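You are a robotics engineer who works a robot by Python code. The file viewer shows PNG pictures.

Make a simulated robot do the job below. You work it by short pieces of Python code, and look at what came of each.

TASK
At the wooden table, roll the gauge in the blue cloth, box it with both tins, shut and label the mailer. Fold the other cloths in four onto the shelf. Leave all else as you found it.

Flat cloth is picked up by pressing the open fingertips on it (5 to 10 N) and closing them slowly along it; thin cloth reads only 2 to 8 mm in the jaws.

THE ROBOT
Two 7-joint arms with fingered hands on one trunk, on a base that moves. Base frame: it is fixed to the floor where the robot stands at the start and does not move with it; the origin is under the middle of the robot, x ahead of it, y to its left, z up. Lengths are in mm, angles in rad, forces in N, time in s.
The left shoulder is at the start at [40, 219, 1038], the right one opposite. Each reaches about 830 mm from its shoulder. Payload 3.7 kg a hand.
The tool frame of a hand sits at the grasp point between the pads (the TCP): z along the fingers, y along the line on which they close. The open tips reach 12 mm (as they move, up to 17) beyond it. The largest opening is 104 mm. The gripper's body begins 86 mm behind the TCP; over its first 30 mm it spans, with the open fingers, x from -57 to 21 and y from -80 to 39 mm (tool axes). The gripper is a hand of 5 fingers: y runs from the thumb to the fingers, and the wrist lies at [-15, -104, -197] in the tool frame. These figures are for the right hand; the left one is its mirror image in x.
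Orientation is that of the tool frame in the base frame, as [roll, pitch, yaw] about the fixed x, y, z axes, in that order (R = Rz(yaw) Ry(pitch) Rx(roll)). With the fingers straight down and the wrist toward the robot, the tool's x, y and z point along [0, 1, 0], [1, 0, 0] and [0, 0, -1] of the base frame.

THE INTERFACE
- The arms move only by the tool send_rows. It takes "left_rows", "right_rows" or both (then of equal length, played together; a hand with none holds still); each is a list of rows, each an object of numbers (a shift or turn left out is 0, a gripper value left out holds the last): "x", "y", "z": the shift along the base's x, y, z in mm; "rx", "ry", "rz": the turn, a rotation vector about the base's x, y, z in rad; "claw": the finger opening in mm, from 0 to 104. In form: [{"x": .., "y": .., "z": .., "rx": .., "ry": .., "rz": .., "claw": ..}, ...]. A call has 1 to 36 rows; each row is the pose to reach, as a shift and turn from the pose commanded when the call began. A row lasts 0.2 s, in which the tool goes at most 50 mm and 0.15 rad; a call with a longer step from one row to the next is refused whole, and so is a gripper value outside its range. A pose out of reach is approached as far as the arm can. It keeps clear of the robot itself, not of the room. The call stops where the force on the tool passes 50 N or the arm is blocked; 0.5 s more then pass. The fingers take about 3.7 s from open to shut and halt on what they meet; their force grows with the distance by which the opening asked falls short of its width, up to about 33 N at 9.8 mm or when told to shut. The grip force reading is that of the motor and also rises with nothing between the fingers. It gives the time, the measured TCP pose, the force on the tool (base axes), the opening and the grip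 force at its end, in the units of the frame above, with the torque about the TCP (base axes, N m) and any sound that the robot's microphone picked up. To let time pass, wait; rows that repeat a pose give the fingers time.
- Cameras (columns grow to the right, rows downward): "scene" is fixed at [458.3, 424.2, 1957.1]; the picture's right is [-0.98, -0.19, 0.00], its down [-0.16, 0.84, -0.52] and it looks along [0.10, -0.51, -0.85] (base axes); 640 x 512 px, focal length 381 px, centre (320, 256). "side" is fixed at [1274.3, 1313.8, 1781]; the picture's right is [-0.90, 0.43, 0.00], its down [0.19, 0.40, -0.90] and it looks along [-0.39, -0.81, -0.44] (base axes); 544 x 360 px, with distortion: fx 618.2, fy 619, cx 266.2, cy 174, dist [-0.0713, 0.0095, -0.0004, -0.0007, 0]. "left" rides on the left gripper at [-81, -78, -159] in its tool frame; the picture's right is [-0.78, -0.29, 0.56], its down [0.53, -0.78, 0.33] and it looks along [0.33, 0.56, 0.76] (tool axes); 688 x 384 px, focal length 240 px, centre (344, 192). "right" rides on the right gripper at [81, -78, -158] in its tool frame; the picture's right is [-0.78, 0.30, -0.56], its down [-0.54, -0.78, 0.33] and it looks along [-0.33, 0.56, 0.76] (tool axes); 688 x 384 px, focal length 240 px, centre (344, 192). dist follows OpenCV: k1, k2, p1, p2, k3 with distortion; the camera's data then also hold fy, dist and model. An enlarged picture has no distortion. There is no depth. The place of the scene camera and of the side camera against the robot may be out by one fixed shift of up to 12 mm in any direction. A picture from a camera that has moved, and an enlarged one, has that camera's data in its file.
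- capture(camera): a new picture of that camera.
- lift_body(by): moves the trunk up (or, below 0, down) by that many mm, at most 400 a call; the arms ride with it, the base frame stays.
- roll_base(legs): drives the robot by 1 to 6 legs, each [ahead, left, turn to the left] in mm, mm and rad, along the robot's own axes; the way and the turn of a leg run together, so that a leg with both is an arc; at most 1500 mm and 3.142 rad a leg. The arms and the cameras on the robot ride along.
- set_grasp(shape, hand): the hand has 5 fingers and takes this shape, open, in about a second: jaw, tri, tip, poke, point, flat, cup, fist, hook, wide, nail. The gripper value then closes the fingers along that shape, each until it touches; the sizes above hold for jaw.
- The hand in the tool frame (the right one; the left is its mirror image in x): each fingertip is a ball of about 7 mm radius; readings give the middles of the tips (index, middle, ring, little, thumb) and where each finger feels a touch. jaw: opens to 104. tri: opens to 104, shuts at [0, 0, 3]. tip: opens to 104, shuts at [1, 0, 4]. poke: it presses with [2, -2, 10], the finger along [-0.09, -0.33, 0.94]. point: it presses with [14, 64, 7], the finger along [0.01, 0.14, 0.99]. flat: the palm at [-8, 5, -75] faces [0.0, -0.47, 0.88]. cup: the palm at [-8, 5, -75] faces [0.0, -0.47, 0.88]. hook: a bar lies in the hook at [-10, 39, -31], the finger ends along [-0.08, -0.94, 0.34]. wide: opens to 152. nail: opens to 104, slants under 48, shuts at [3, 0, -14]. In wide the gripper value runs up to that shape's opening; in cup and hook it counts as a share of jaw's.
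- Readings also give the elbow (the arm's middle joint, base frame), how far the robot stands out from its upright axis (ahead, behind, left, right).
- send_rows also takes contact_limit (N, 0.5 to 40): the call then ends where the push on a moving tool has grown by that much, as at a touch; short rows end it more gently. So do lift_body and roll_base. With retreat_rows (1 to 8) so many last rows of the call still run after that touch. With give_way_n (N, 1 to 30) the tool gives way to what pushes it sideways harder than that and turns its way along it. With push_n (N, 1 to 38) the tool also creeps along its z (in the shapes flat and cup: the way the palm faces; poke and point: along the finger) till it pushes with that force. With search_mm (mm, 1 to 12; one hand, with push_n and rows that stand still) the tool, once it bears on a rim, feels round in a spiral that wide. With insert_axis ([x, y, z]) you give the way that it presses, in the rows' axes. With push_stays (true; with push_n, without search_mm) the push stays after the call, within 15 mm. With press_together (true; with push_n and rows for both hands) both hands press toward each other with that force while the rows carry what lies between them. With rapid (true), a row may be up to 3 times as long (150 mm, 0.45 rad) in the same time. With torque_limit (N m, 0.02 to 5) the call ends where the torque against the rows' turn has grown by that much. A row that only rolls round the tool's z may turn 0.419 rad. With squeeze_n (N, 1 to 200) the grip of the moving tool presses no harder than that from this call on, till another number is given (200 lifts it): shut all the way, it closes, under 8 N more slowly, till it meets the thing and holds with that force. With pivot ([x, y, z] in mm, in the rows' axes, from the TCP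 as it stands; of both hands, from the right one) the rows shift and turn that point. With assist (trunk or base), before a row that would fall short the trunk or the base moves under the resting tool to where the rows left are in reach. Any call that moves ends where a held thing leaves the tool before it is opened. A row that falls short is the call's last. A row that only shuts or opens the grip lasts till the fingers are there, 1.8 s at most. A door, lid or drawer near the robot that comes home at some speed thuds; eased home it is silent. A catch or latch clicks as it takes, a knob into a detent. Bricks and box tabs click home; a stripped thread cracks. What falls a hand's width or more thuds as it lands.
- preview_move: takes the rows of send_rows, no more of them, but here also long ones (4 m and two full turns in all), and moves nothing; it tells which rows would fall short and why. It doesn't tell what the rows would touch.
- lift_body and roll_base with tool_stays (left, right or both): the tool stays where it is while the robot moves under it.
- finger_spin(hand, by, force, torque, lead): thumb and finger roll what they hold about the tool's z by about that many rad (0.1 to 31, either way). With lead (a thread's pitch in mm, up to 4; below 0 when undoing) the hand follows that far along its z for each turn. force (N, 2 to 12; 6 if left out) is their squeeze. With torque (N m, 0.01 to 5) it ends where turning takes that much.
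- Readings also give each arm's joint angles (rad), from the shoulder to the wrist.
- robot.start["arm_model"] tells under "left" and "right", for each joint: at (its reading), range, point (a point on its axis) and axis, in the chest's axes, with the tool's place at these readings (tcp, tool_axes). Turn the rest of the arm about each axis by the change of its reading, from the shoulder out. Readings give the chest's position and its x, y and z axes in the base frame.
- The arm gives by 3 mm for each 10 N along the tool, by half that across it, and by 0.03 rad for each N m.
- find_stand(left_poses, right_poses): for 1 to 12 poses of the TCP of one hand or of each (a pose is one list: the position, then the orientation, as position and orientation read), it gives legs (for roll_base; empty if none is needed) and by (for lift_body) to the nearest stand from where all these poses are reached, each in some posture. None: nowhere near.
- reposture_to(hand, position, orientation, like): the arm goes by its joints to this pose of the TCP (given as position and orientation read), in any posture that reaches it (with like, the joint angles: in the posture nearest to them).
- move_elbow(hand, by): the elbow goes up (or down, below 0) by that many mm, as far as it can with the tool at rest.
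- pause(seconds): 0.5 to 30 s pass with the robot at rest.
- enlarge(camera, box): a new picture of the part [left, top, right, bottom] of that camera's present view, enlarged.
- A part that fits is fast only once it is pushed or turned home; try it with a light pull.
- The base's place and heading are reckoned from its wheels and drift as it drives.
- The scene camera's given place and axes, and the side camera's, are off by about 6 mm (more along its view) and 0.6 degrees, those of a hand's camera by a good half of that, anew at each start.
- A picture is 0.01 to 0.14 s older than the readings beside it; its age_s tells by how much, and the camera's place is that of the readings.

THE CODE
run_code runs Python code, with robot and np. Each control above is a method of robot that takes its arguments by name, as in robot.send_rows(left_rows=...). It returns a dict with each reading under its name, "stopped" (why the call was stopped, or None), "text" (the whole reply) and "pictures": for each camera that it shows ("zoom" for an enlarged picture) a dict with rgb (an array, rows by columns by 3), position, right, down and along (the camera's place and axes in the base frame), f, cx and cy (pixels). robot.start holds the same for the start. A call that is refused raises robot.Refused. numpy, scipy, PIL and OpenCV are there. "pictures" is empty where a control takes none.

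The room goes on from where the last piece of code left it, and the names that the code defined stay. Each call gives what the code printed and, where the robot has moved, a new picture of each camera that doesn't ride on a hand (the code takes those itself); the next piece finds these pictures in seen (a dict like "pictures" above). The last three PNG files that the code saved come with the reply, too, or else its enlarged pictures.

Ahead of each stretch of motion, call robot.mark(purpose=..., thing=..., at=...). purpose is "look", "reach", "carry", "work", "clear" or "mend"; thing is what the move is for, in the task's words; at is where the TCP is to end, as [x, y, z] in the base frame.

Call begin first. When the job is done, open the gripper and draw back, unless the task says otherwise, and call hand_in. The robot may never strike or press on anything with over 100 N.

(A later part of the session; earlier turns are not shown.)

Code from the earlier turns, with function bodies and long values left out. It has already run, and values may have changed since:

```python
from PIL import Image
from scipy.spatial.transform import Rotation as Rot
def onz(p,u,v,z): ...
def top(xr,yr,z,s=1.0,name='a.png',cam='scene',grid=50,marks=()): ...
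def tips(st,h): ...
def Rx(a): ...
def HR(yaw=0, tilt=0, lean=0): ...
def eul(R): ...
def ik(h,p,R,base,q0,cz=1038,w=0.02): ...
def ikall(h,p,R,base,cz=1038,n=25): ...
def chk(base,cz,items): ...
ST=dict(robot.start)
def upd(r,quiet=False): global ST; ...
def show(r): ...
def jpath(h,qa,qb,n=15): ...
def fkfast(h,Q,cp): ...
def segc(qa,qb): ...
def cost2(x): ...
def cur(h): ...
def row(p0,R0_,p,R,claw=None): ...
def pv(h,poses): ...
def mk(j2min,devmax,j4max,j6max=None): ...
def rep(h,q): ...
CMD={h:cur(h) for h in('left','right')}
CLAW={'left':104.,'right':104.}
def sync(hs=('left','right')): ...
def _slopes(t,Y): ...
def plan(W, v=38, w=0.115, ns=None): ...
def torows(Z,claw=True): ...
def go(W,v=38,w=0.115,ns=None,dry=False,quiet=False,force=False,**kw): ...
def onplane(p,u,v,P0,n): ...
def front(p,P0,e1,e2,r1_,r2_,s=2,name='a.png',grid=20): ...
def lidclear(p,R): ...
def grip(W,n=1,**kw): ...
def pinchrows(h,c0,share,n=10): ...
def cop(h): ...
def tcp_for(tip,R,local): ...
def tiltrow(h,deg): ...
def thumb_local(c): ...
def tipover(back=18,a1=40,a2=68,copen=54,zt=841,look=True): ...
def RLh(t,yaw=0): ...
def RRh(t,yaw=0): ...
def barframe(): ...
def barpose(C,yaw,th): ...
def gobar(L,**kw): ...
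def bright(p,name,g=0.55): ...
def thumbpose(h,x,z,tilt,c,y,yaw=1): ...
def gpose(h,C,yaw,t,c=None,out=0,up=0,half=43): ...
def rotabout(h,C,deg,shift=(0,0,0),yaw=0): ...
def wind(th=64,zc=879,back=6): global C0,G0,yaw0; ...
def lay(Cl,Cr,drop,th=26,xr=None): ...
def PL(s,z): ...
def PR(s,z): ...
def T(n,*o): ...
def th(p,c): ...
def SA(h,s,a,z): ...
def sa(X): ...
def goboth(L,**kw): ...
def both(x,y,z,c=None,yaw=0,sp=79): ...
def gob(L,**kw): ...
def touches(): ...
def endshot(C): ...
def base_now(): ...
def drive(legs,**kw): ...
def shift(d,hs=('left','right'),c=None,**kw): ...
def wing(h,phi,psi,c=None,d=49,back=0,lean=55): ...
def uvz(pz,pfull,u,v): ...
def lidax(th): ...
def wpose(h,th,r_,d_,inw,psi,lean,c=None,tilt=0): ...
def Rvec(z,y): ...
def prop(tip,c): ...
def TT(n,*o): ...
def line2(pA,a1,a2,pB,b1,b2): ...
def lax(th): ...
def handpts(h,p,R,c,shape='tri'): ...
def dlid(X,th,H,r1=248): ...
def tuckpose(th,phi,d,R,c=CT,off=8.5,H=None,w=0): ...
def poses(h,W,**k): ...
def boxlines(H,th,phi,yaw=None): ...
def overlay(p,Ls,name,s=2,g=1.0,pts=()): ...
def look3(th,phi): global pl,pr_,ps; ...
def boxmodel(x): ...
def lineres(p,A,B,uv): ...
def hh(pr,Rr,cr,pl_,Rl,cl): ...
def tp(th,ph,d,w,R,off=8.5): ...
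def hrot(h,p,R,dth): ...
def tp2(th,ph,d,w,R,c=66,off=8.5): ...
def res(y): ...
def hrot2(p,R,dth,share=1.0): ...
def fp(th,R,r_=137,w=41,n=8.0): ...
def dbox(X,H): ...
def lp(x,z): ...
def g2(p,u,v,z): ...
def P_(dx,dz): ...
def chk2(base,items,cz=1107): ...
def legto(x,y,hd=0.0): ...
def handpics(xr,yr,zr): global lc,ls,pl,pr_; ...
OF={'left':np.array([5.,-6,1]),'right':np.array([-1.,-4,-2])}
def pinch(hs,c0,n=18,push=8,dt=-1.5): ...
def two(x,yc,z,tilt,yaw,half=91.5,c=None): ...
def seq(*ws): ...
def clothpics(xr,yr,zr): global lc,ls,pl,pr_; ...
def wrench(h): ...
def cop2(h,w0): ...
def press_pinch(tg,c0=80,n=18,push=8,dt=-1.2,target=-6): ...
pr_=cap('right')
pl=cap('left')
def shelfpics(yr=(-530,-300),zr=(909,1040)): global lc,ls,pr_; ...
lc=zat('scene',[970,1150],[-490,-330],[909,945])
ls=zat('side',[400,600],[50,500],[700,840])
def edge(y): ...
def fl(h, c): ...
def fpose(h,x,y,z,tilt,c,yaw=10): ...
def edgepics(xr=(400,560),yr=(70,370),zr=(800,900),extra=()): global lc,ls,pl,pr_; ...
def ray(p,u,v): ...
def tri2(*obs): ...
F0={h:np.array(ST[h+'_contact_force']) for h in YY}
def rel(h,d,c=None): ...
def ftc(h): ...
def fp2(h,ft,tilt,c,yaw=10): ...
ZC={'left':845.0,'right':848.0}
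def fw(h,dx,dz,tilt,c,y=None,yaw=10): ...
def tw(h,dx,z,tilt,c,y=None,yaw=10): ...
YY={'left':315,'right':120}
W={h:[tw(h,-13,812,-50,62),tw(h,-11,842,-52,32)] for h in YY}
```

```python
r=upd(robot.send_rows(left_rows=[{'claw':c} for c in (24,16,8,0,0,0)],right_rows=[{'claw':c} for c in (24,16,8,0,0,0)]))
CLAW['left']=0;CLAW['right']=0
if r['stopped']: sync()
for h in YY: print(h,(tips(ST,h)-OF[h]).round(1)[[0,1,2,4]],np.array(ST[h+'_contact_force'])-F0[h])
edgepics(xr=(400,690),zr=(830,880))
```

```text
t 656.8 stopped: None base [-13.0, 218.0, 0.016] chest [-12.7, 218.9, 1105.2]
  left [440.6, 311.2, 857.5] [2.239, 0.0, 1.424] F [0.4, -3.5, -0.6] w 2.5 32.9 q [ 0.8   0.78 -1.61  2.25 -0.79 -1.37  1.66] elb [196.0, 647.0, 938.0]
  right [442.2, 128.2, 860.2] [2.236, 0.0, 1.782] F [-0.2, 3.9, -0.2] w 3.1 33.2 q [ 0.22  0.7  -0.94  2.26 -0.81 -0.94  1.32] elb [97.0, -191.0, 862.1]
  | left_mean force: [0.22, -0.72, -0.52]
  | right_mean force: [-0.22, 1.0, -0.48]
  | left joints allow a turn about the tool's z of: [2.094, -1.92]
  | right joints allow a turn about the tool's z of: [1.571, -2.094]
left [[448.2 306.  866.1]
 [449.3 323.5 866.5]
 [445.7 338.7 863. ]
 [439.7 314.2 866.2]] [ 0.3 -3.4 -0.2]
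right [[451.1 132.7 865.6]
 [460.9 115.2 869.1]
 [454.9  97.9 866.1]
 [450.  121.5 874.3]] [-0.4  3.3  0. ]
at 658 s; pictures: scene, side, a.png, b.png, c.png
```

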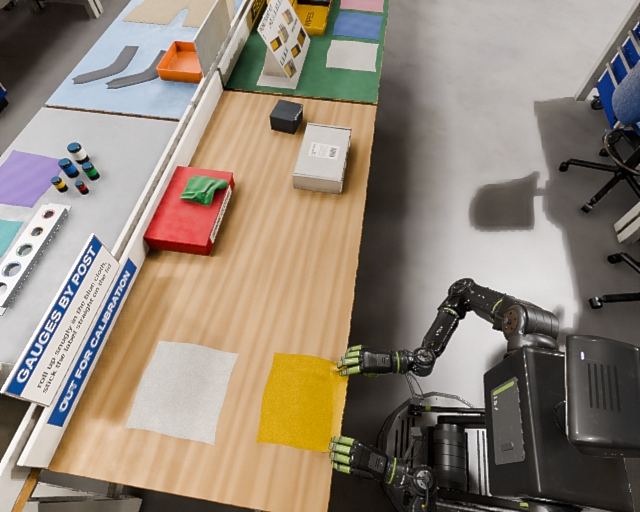

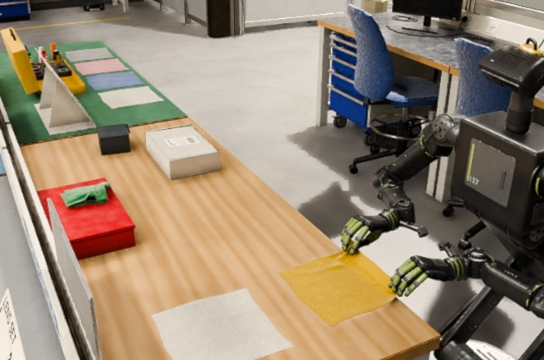

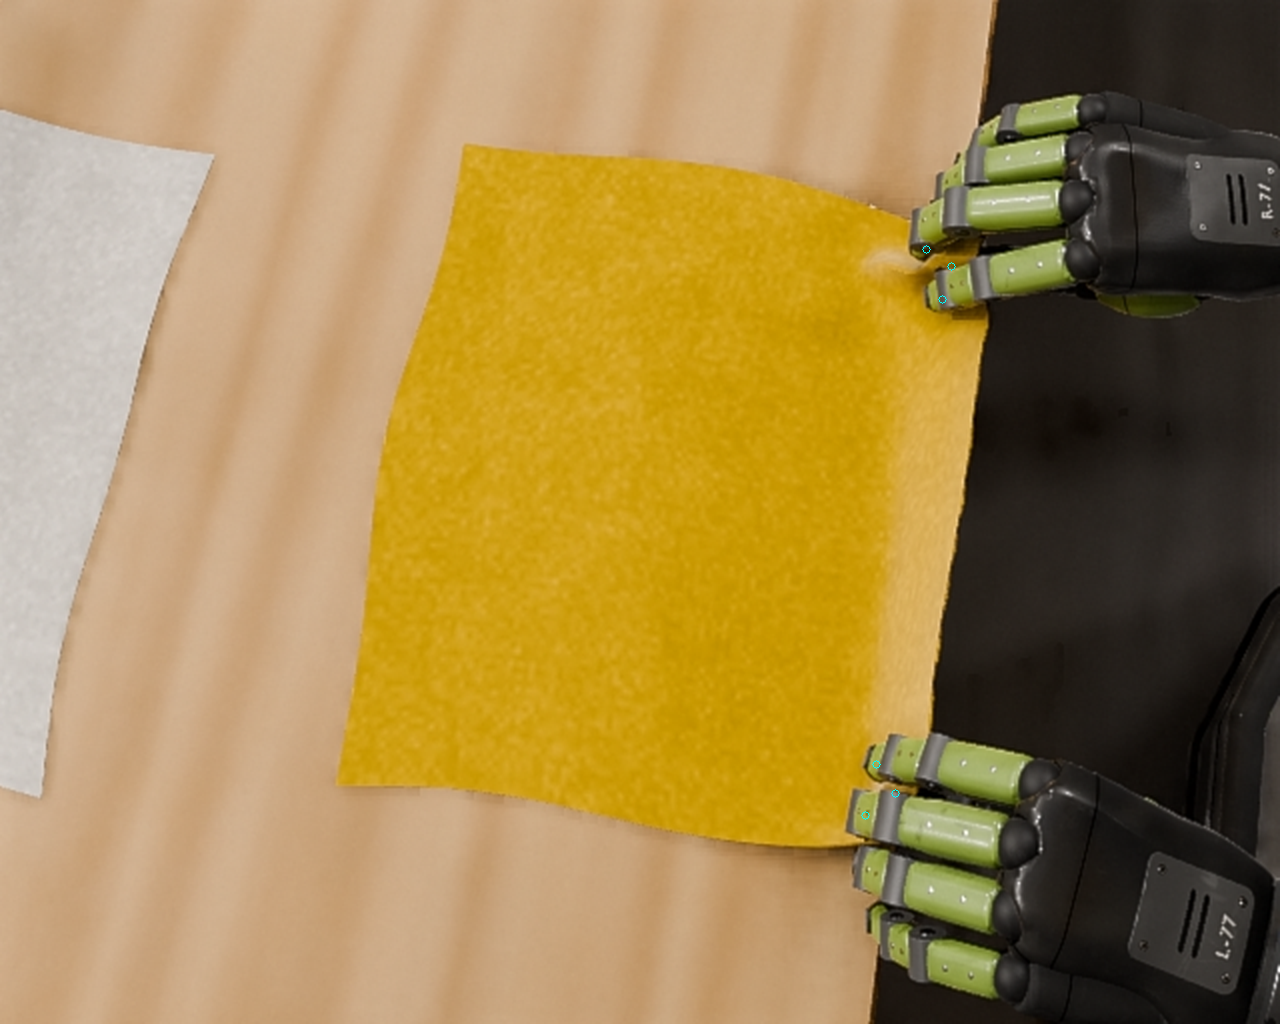

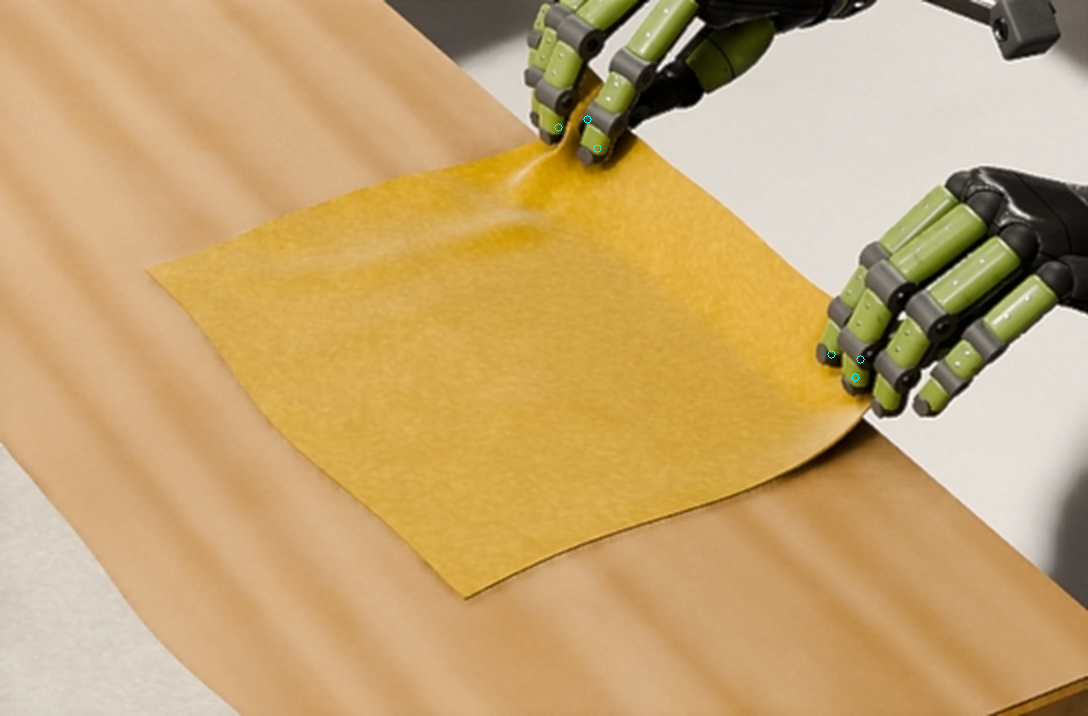

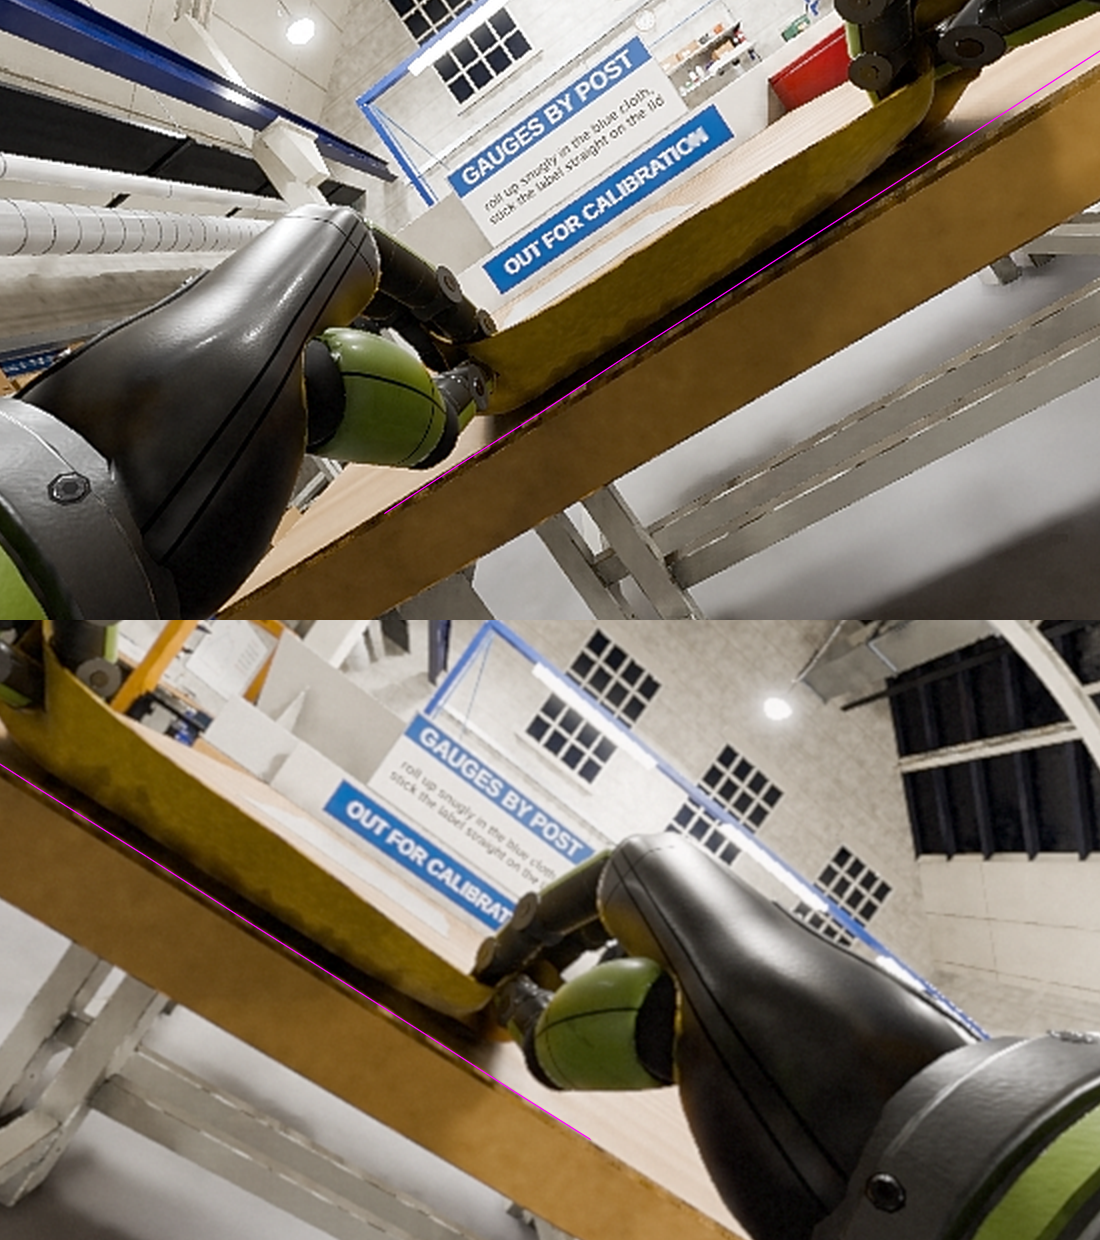

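```python
A=onz(lc,464/2,144/2,841);B=onz(lc,337/2,784/2,841);print(A,B)
def both(x,z,tilt,yaw,yl,yr,dx=0,c=None,rot=3):
    return {'left':(np.array([x-dx,yl,z])+OF['left'],HR(-yaw+rot,tilt,0),c),'right':(np.array([x+dx,yr,z])+OF['right'],HR(yaw+rot,tilt,0),c)}
print({h:CMD[h][0]-OF[h] for h in YY})
W=seq(both(468,905,-40,10,311,125,4),both(520,932,-22,12,313,127,5),both(580,917,-4,14,315,129,6),both(612,890,6,15,317,131,6))
for i in range(4): print(hh(W['right'][i][0]-OF['right'],W['right'][i][1],3,W['left'][i][0]-OF['left'],W['left'][i][1],3))
go(W,v=18,dry=True)
```

```text
[661.73 100.6  841.  ] [647.07 348.66 841.  ]
{'left': array([439.4 , 313.29, 860.44]), 'right': array([446.27, 122.55, 862.24])}
(35, 16, 16)
(34, 16, 16)
(24, 16, 16)
(14, 16, 16)
rows 14 every row is in reach
at 661 s; pictures: scene, side
```

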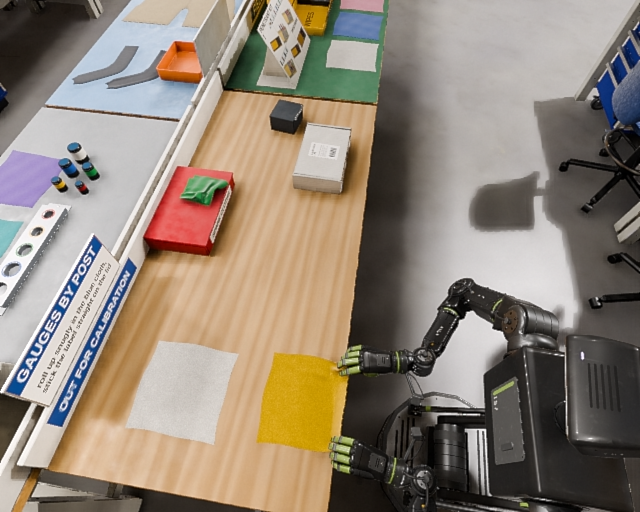

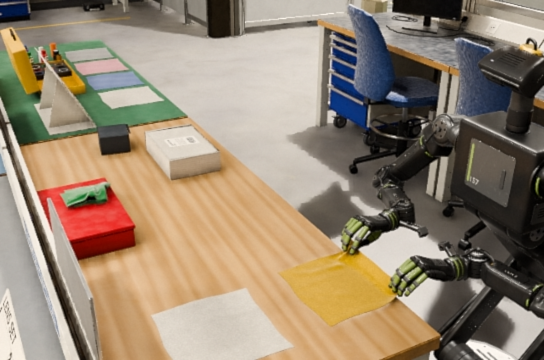

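```python
robot.mark(purpose="work",thing="yellow cloth",at=[636,135,866])
r=go(W,v=16)
handpics([480,690],[80,370],[840,910])
Image.fromarray(np.vstack([pl['rgb'],pr_['rgb']])).resize((1032,1152)).save('c.png')
```

```text
t 665.4 stopped: None base [-13.0, 218.0, 0.016] chest [-9.9, 219.0, 1105.2]
  left [607.3, 316.3, 885.4] [-3.035, 0.0, 1.363] F [-0.1, -0.9, -0.1] w 1.1 32.8 q [ 1.39  0.42 -1.3   1.31  1.03 -1.28  0.66] elb [317.9, 552.0, 1057.1]
  right [615.4, 135.7, 887.4] [-3.037, -0.004, 1.888] F [-0.7, 1.5, -0.6] w 3.1 32.8 q [ 1.18  0.3  -0.89  1.25  0.8  -1.44  0.38] elb [319.0, -75.9, 1001.1]
  | left joints allow a turn about the tool's z of: [1.222, -1.571]
  | right joints allow a turn about the tool's z of: [1.571, -1.047]
at 665 s; pictures: scene, side, a.png, b.png, c.png
```

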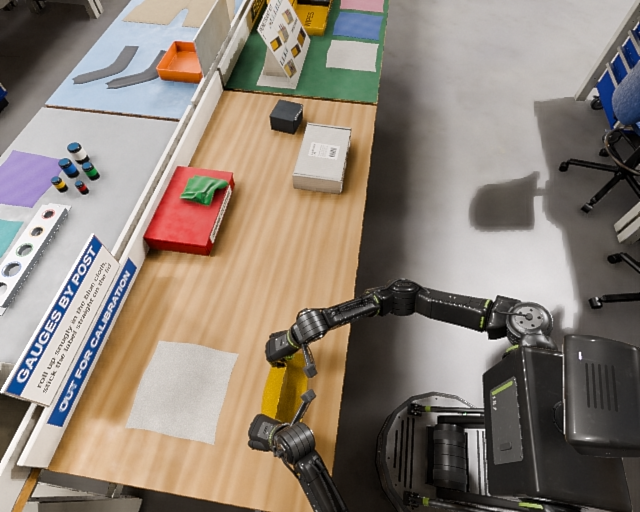

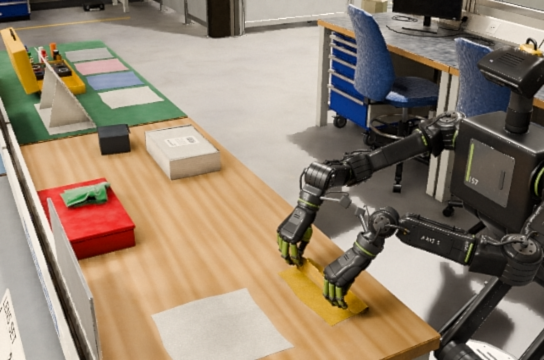

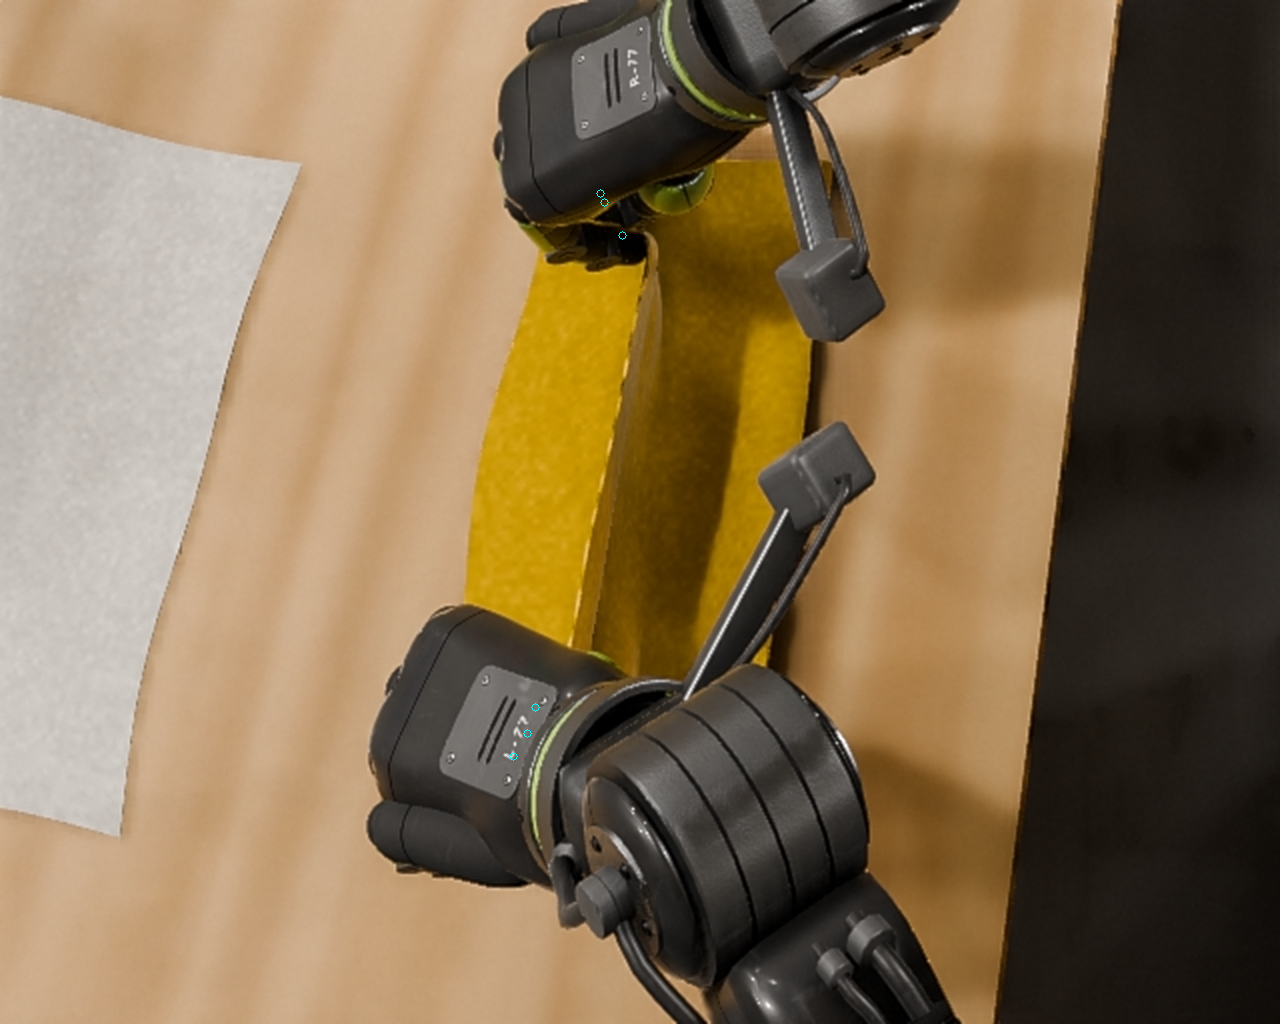

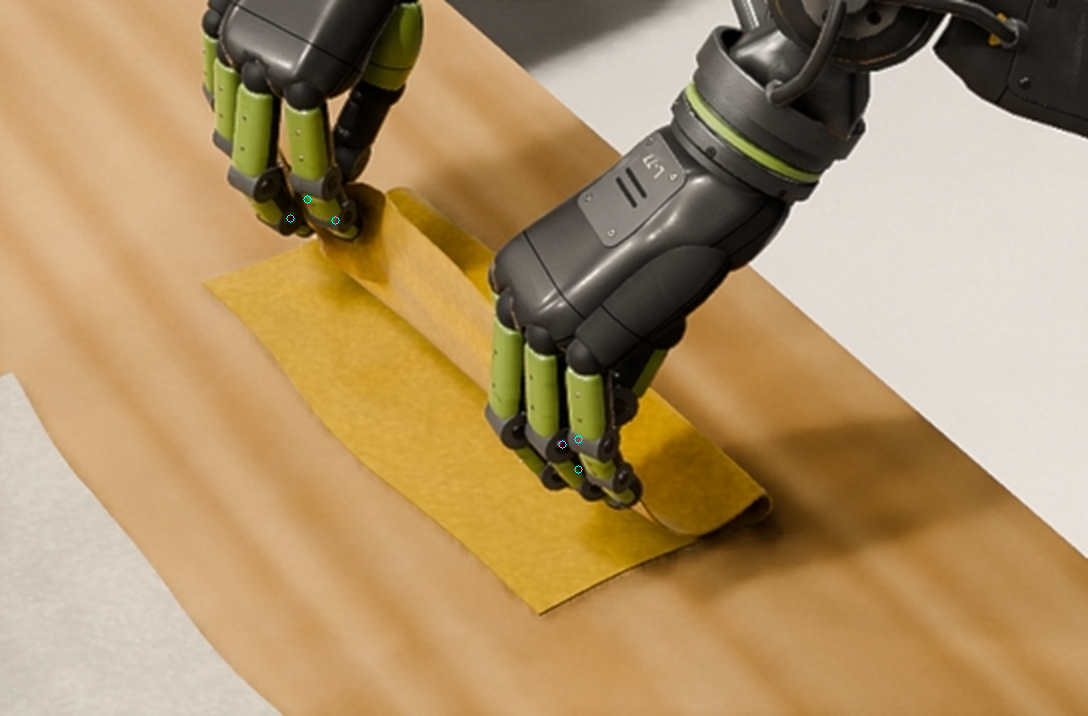

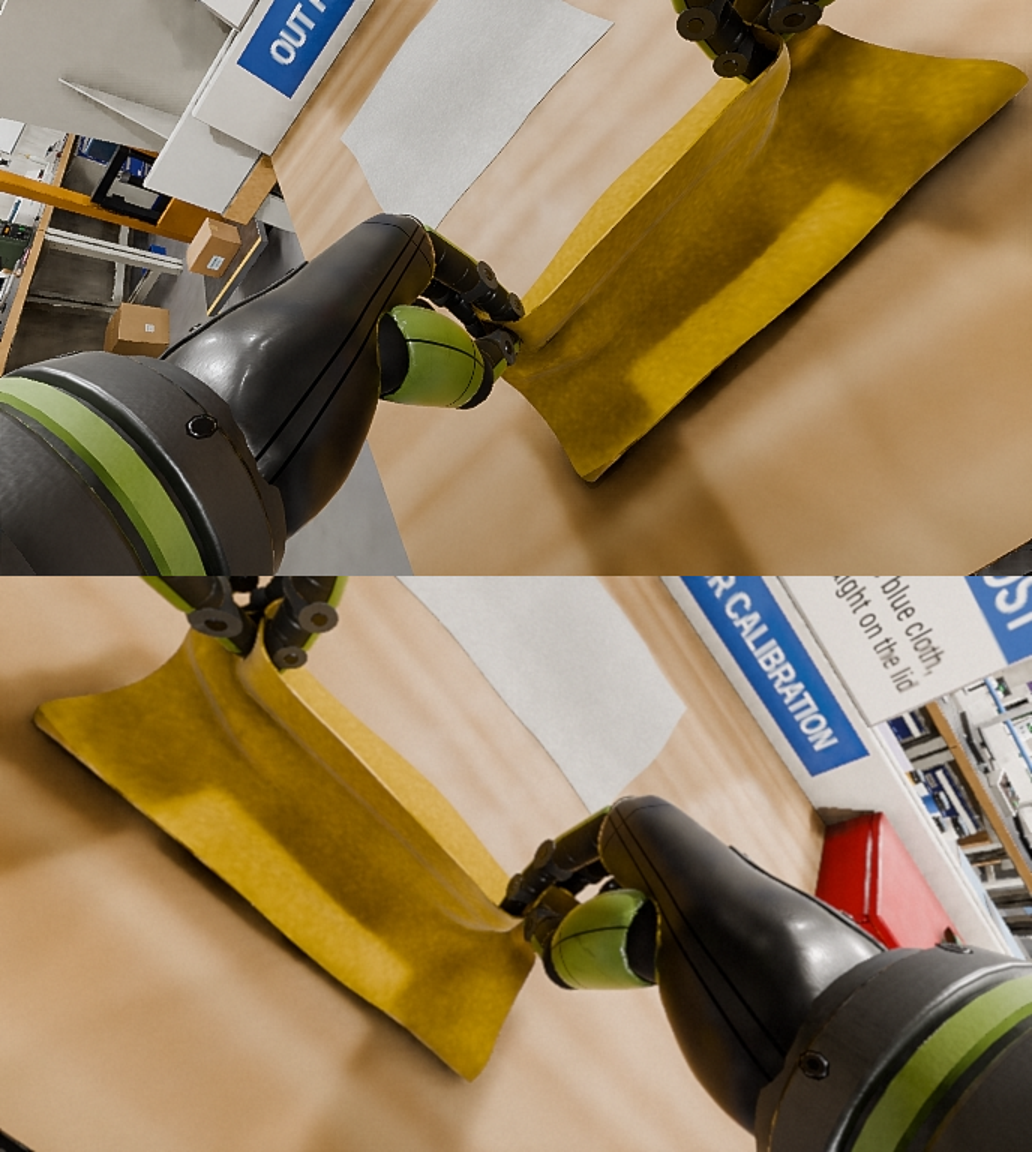

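```python
for n,(u,v,z) in dict(farL=(540,613,841),farR=(205,285,841),foldL=(772,507,847),foldR=(392,190,850)).items(): print(n,onz(ls,u/2,v/2,z).round())
for n,(u,v,z) in dict(foldmid=(808,400,847),foldL=(770,660,847),foldR=(835,162,847),farmid=(482,440,841),hemmid=(613,440,895)).items(): print(n,onz(lc,u/2,v/2,z).round())
for h in YY: print(h,(tips(ST,h)-OF[h]).round(1)[[0,1,2,4]])
```

```text
farL [645. 348. 841.]
farR [664. 102. 841.]
foldL [534. 338. 847.]
foldR [563.  83. 850.]
foldmid [543. 179. 847.]
foldL [538. 273. 847.]
foldR [552.  85. 847.]
farmid [664. 216. 841.]
hemmid [607. 217. 895.]
left [[613.8 308.7 882.4]
 [617.1 325.7 883.7]
 [614.1 343.4 888.4]
 [613.2 318.2 891. ]]
right [[623.3 140.6 886. ]
 [636.3 125.1 881.4]
 [632.8 107.1 889.2]
 [631.9 131.6 893.7]]
at 665 s; pictures: none, as the robot has not moved
```

```python
W=seq(both(629,866,10,16,318,130,7),)
c=40
for h in W:
    p,R,_=W[h][0];d=R[:,1].copy();d[2]=0;d/=np.linalg.norm(d)
    W[h]+=[(p+d*(c/2+3)+np.array([0,0,4]),R,c),(p+d*(c/2+8)+np.array([0,0,50]),R,c+14)]
for i in range(3): print(hh(W['right'][i][0]-OF['right'],W['right'][i][1],30,W['left'][i][0]-OF['left'],W['left'][i][1],30))
go(W,v=16,ns=[3,8,3],dry=True)
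```

```text
(12, 16, 16)
(-1, 16, 16)
(-3, 16, 16)
rows 14 every row is in reach
at 665 s; pictures: scene, side
```

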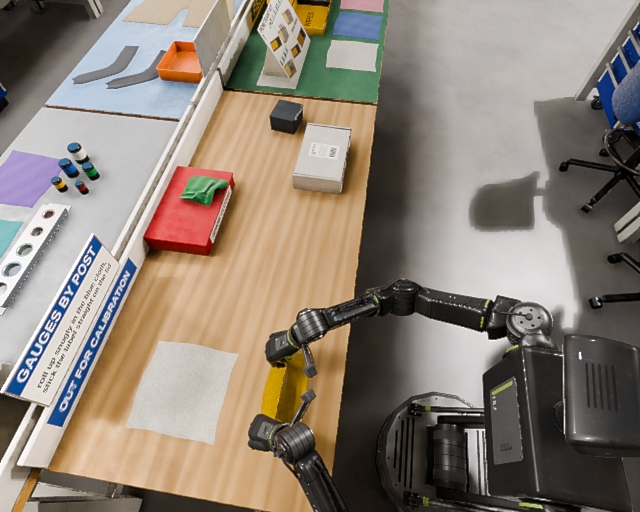

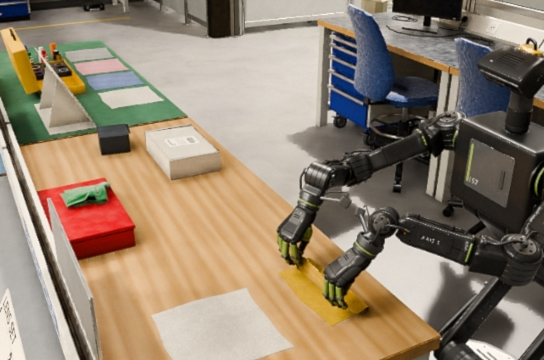

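```python
W=seq(both(629,866,9,16,318,130,7),both(652,870,9,16,320,130,7,c=40),both(657,925,4,16,335,120,7,c=56))
for i in range(3): print(hh(W['right'][i][0]-OF['right'],W['right'][i][1],30,W['left'][i][0]-OF['left'],W['left'][i][1],30))
r=go({h:W[h][:1] for h in W},v=12,ns=[3],quiet=True)
robot.mark(purpose="clear",thing="yellow cloth",at=[660,125,923])
r=go({h:W[h][1:] for h in W},v=16,ns=[8,4])
handpics([480,690],[80,370],[840,910])
Image.fromarray(np.vstack([pl['rgb'],pr_['rgb']])).resize((1032,1152)).save('c.png')
```

```text
(14, 16, 16)
(16, 16, 16)
(49, 16, 16)
t 669.4 stopped: None base [-13.0, 218.0, 0.016] chest [-9.6, 218.9, 1105.2]
  left [652.0, 334.2, 921.0] [-3.07, 0.002, 1.34] F [-0.2, -0.1, -0.2] w 54.3 0.1 q [ 1.45  0.36 -1.24  1.08  1.08 -1.25  0.46] elb [326.9, 534.0, 1074.9]
  right [661.2, 124.4, 922.7] [-3.07, -0.005, 1.904] F [-0.9, 0.5, -0.5] w 54.9 0.0 q [ 1.32  0.24 -0.88  1.    0.86 -1.36  0.23] elb [333.9, -57.0, 1040.1]
  | left joints allow a turn about the tool's z of: [0.873, -1.222]
  | right joints allow a turn about the tool's z of: [1.222, -0.698]
at 669 s; pictures: scene, side, a.png, b.png, c.png
```

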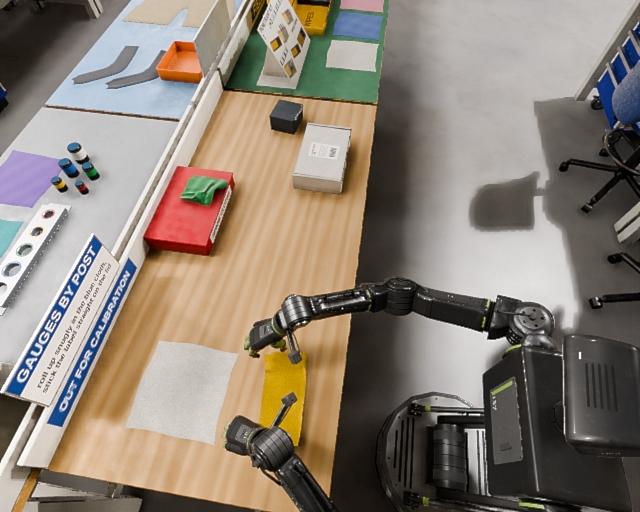

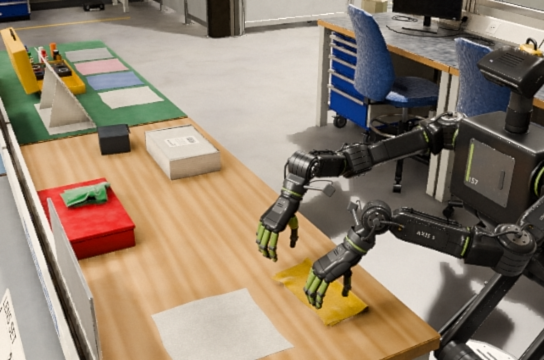

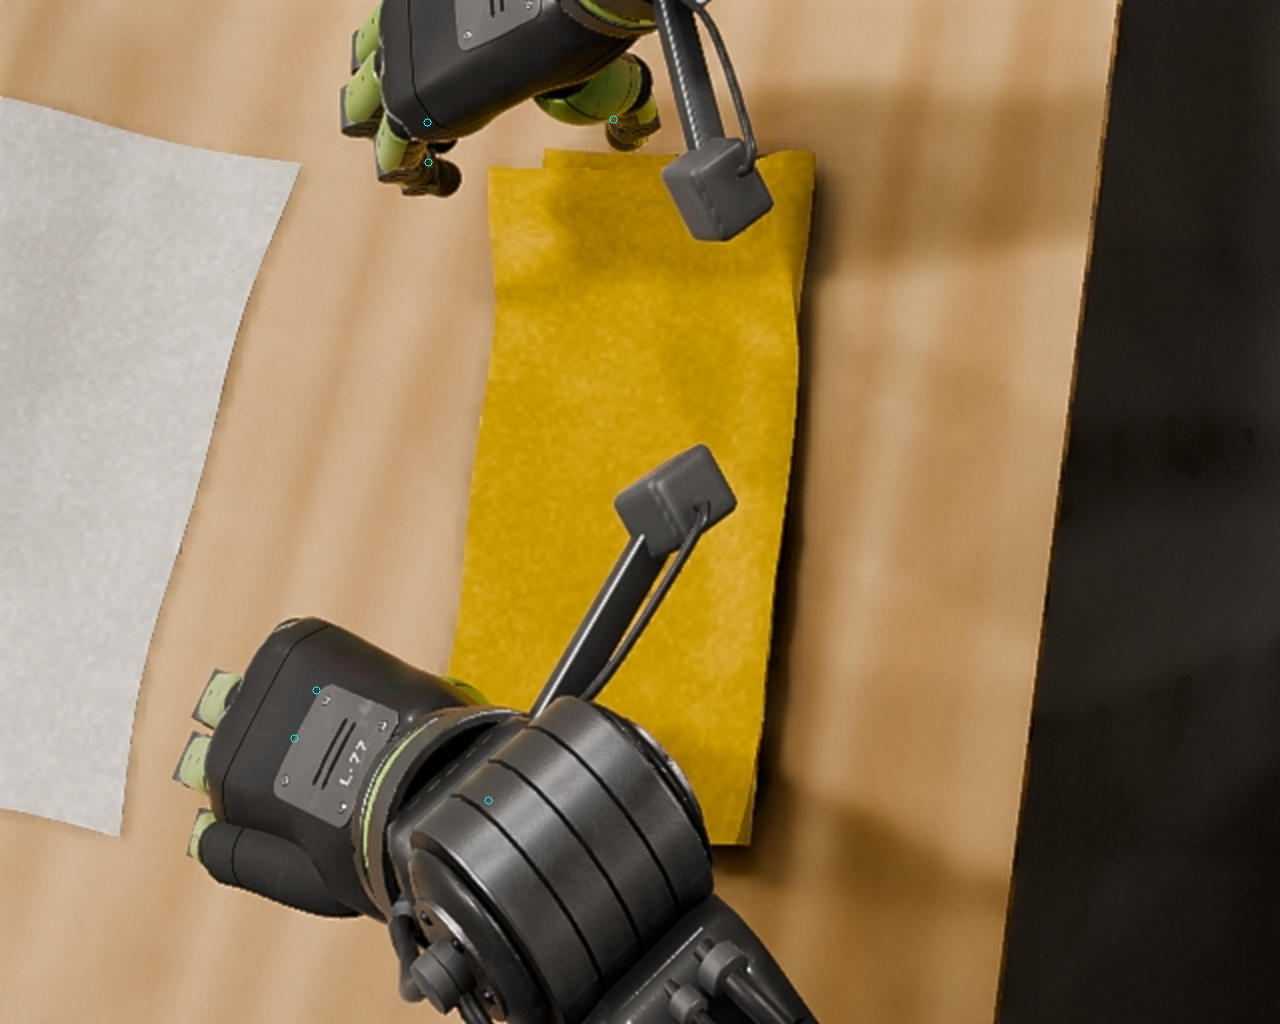

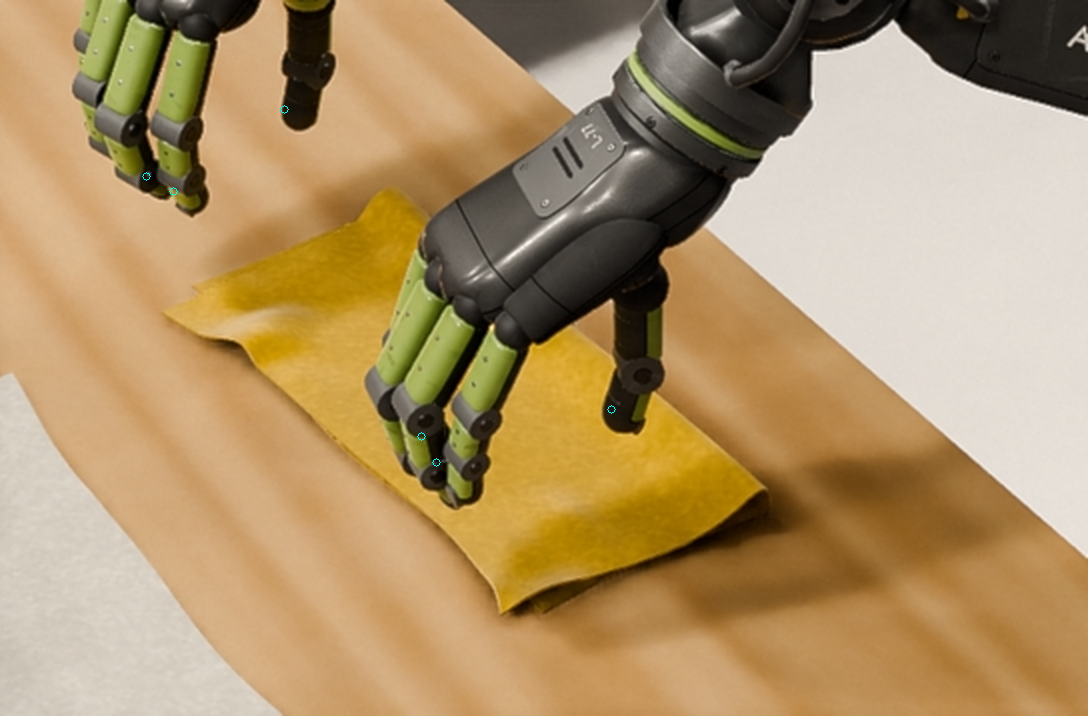

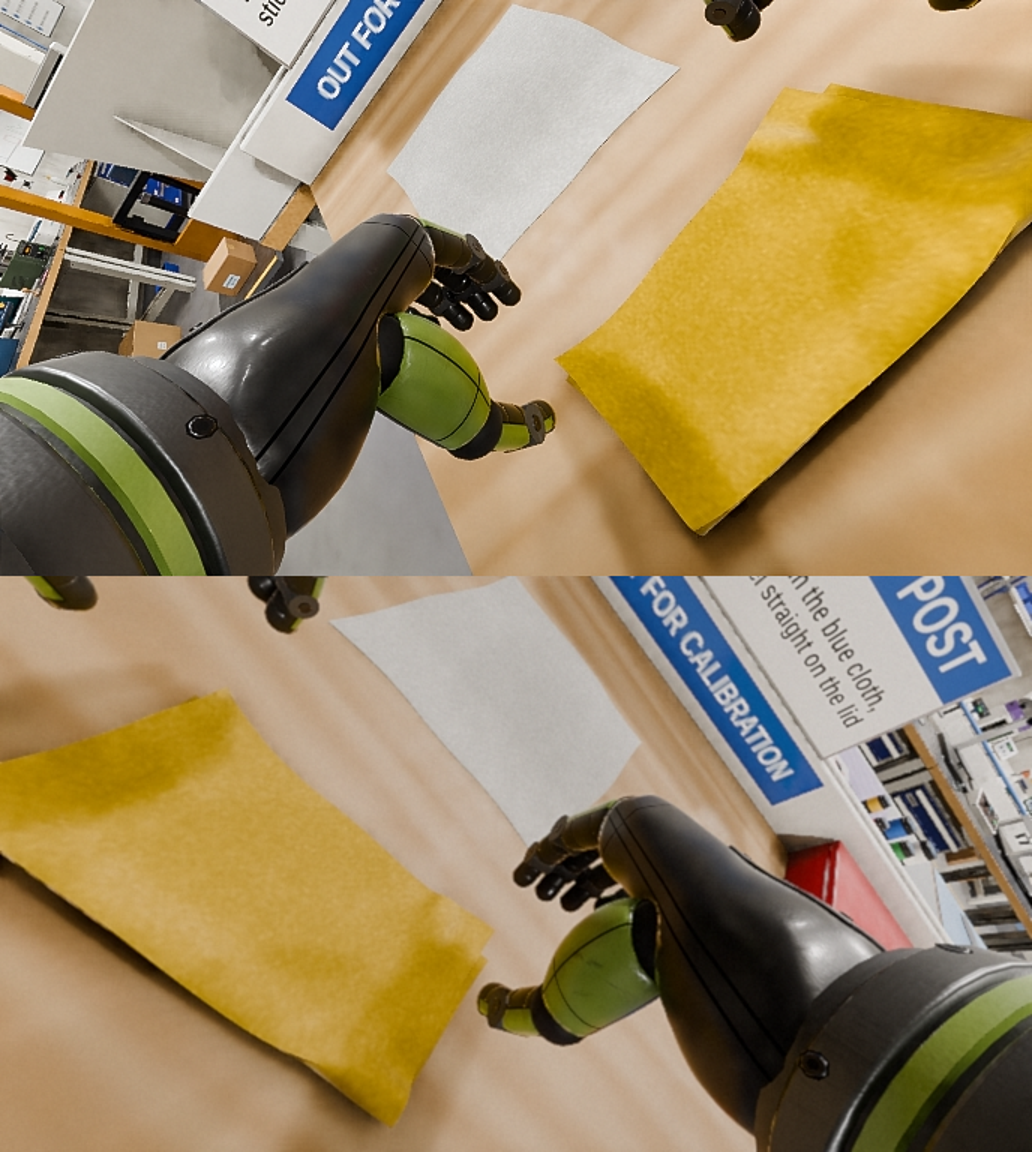

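```python
for h,a,b in(('right',(443,178),(191,203)),):
    X,e=tri2((lc,*a),(ls,*b));print(h,X,e,'OF',tips(ST,h)[0]-X)
X,e=tri2((lc,627,133),(ls,299,117));print('thumb',X,e,tips(ST,'right')[4]-X)
for n,(u,v,z) in dict(topR=(489,167,842),botR=(544,149,841),foldR=(815,151,850),foldL=(750,845,850)).items(): print(n,onz(lc,u/2,v/2,z).round())
for n,(u,v,z) in dict(topR=(163,313,842),botR=(193,288,841),topL=(502,614,843),botL=(541,613,841),foldL=(768,500,850)).items(): print(n,onz(ls,u/2,v/2,z).round())
OV=np.array([1.,-1,-2])
W={'right':[(np.array([630,150,925.])+OV,HR(50,2,0),80),(np.array([601,220,880.])+OV,HR(92,0,0),102)],
   'left':[(np.array([620,420,955.]),HR(-14,-10,0),70),(np.array([560,470,960.]),HR(-12,-20,0),80)]}
go(W,dry=True)
qR=np.array(ST['right_joint angles'])
chk2((-13,218),[('y90','right',[601,220,850],HR(92,0,0)),('y45','right',[575,190,850],HR(46,0,0)),('y0','right',[543,160,850],HR(0,0,0))],1105)
```

```text
right [690.78 139.95 913.25] [0.3, 0.3] OF [1.72 0.81 3.06]
thumb [625.69 111.69 920.84] [0.2, 0.2] [1.38 1.22 1.53]
topR [689. 112. 842.]
botR [670. 101. 841.]
foldR [560.  83. 850.]
foldL [531. 335. 850.]
topR [690. 114. 842.]
botR [670. 102. 841.]
topL [659. 345. 843.]
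botL [644. 348. 841.]
foldL [535. 337. 850.]
rows 12 every row is in reach
base (-13, 218)
  y90        right err 0 m 0.31 [ 1.39 -0.05 -1.07  0.34  1.66 -1.38 -1.32] elb [ 339.   33. 1059.] wr [ 620.  116. 1047.]
  y45        right err 0 m 0.81 [ 1.25  0.4  -1.25  1.35  1.19 -1.04  0.08] elb [ 312. -107. 1019.] wr [ 513.  104. 1047.]
  y0         right err 0 m 0.68 [ 1.4   0.46 -1.54  1.66  0.8  -1.33  1.29] elb [ 316. -121. 1059.] wr [ 439.  145. 1047.]
at 669 s; pictures: scene, side
```

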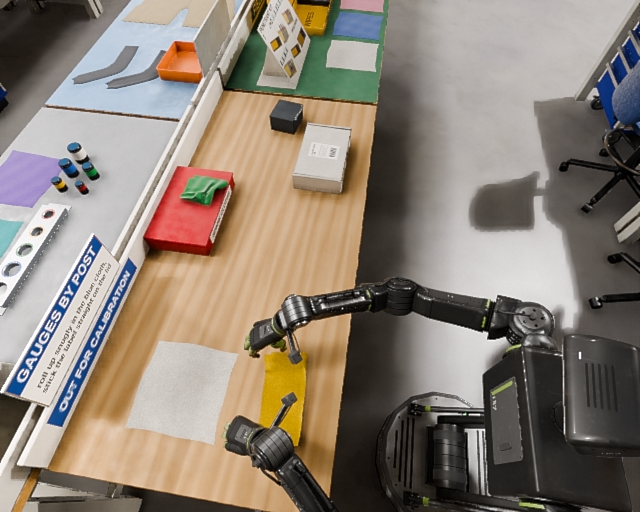

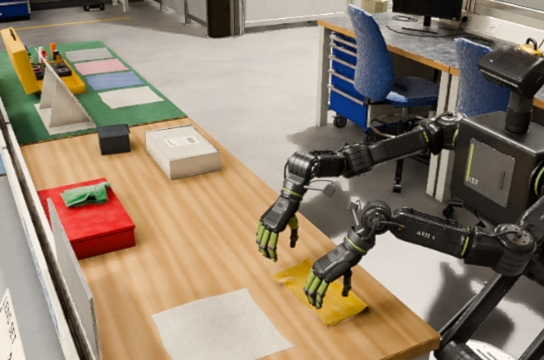

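```python
robot.mark(purpose="reach",thing="yellow cloth",at=[603,215,852])
OV=np.array([1.,1,1])
P0=np.array([602,215,0.]);Y0=78
W={'right':[(np.array([630,150,922.])+OV,HR(45,2,0),82),(P0+[0,0,882]+OV,HR(Y0,0,0),104),(P0+[0,0,861]+OV,HR(Y0,0,0),104)],
   'left':[(np.array([620,430,950.]),HR(-13,-8,0),70),(np.array([565,470,955.]),HR(-10,-18,0),80),(np.array([560,472,955.]),HR(-10,-20,0),80)]}
out=plan(W,38,0.115,[5,6,2])
print([hh(CMD['right'][0]+a[:3],Rot.from_rotvec(a[3:6]).as_matrix()@CMD['right'][1],a[6],CMD['left'][0]+b[:3],Rot.from_rotvec(b[3:6]).as_matrix()@CMD['left'][1],b[6])[0] for a,b in zip(out['right'],out['left'])])
r=go(W,ns=[5,6,2])
w0=wrench('right')
r=go({'right':[(CMD['right'][0],CMD['right'][1],104)]},ns=[5],push_n=4)
print(cop2('right',w0),tips(ST,'right').round(1))
handpics([480,690],[80,370],[840,910])
Image.fromarray(np.vstack([pl['rgb'],pr_['rgb']])).resize((1032,1152)).save('c.png')
```

```text
[63, 90, 121, 149, 169, 183, 193, 184, 177, 173, 173, 177, 180]
t 673.0 stopped: None base [-13.0, 218.0, 0.016] chest [-10.6, 220.3, 1106.0]
  left [560.0, 471.7, 954.2] [2.791, 0.003, 1.393] F [0.0, -0.2, -0.4] w 80.1 0.1 q [ 1.22  1.07 -1.14  1.94  0.81 -0.96  0.79] elb [182.8, 709.9, 1056.9]
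  right [604.3, 215.5, 862.5] [-3.138, -0.002, 2.928] F [-0.6, 0.8, -0.2] w 96.6 0.2 q [ 1.23  0.09 -0.81  0.79  1.29 -1.36 -0.87] elb [332.0, -12.0, 1013.0]
  | left joints allow a turn about the tool's z of: [3.316, -2.443]
  | right joints allow a turn about the tool's z of: [2.443, -0.175]
t 674.3 stopped: None base [-13.0, 218.0, 0.016] chest [-10.6, 220.3, 1106.0]
  left [560.1, 471.7, 954.4] [2.791, 0.003, 1.393] F [0.0, -0.1, -0.4] w 80.1 0.0 q [ 1.22  1.07 -1.14  1.94  0.81 -0.96  0.79] elb [182.8, 709.9, 1056.9]
  right [604.4, 216.0, 853.1] [-3.138, -0.002, 2.93] F [-1.0, 0.7, -0.2] w 96.6 0.2 q [ 1.22  0.09 -0.81  0.78  1.29 -1.35 -0.89] elb [331.1, -10.0, 1010.0]
  | left_mean force: [0.06, -0.09, -0.45]
  | right_mean force: [-0.58, 0.65, -0.18]
  | right joints allow a turn about the tool's z of: [2.443, -0.175]
code264:5: RuntimeWarning: divide by zero encountered in scalar divide
  r=np.array([(-Tq[1]-10*F[0])/F[2],(Tq[0]-10*F[1])/F[2],0]);return r@cur(h)[1][:,1],F[2]
(np.float64(inf), np.float64(0.0)) [[611.  274.  850.1]
 [627.3 271.  848.7]
 [644.3 268.9 851.6]
 [658.3 262.4 871.4]
 [592.  157.9 851.2]]
at 675 s; pictures: scene, side, a.png, b.png, c.png
```

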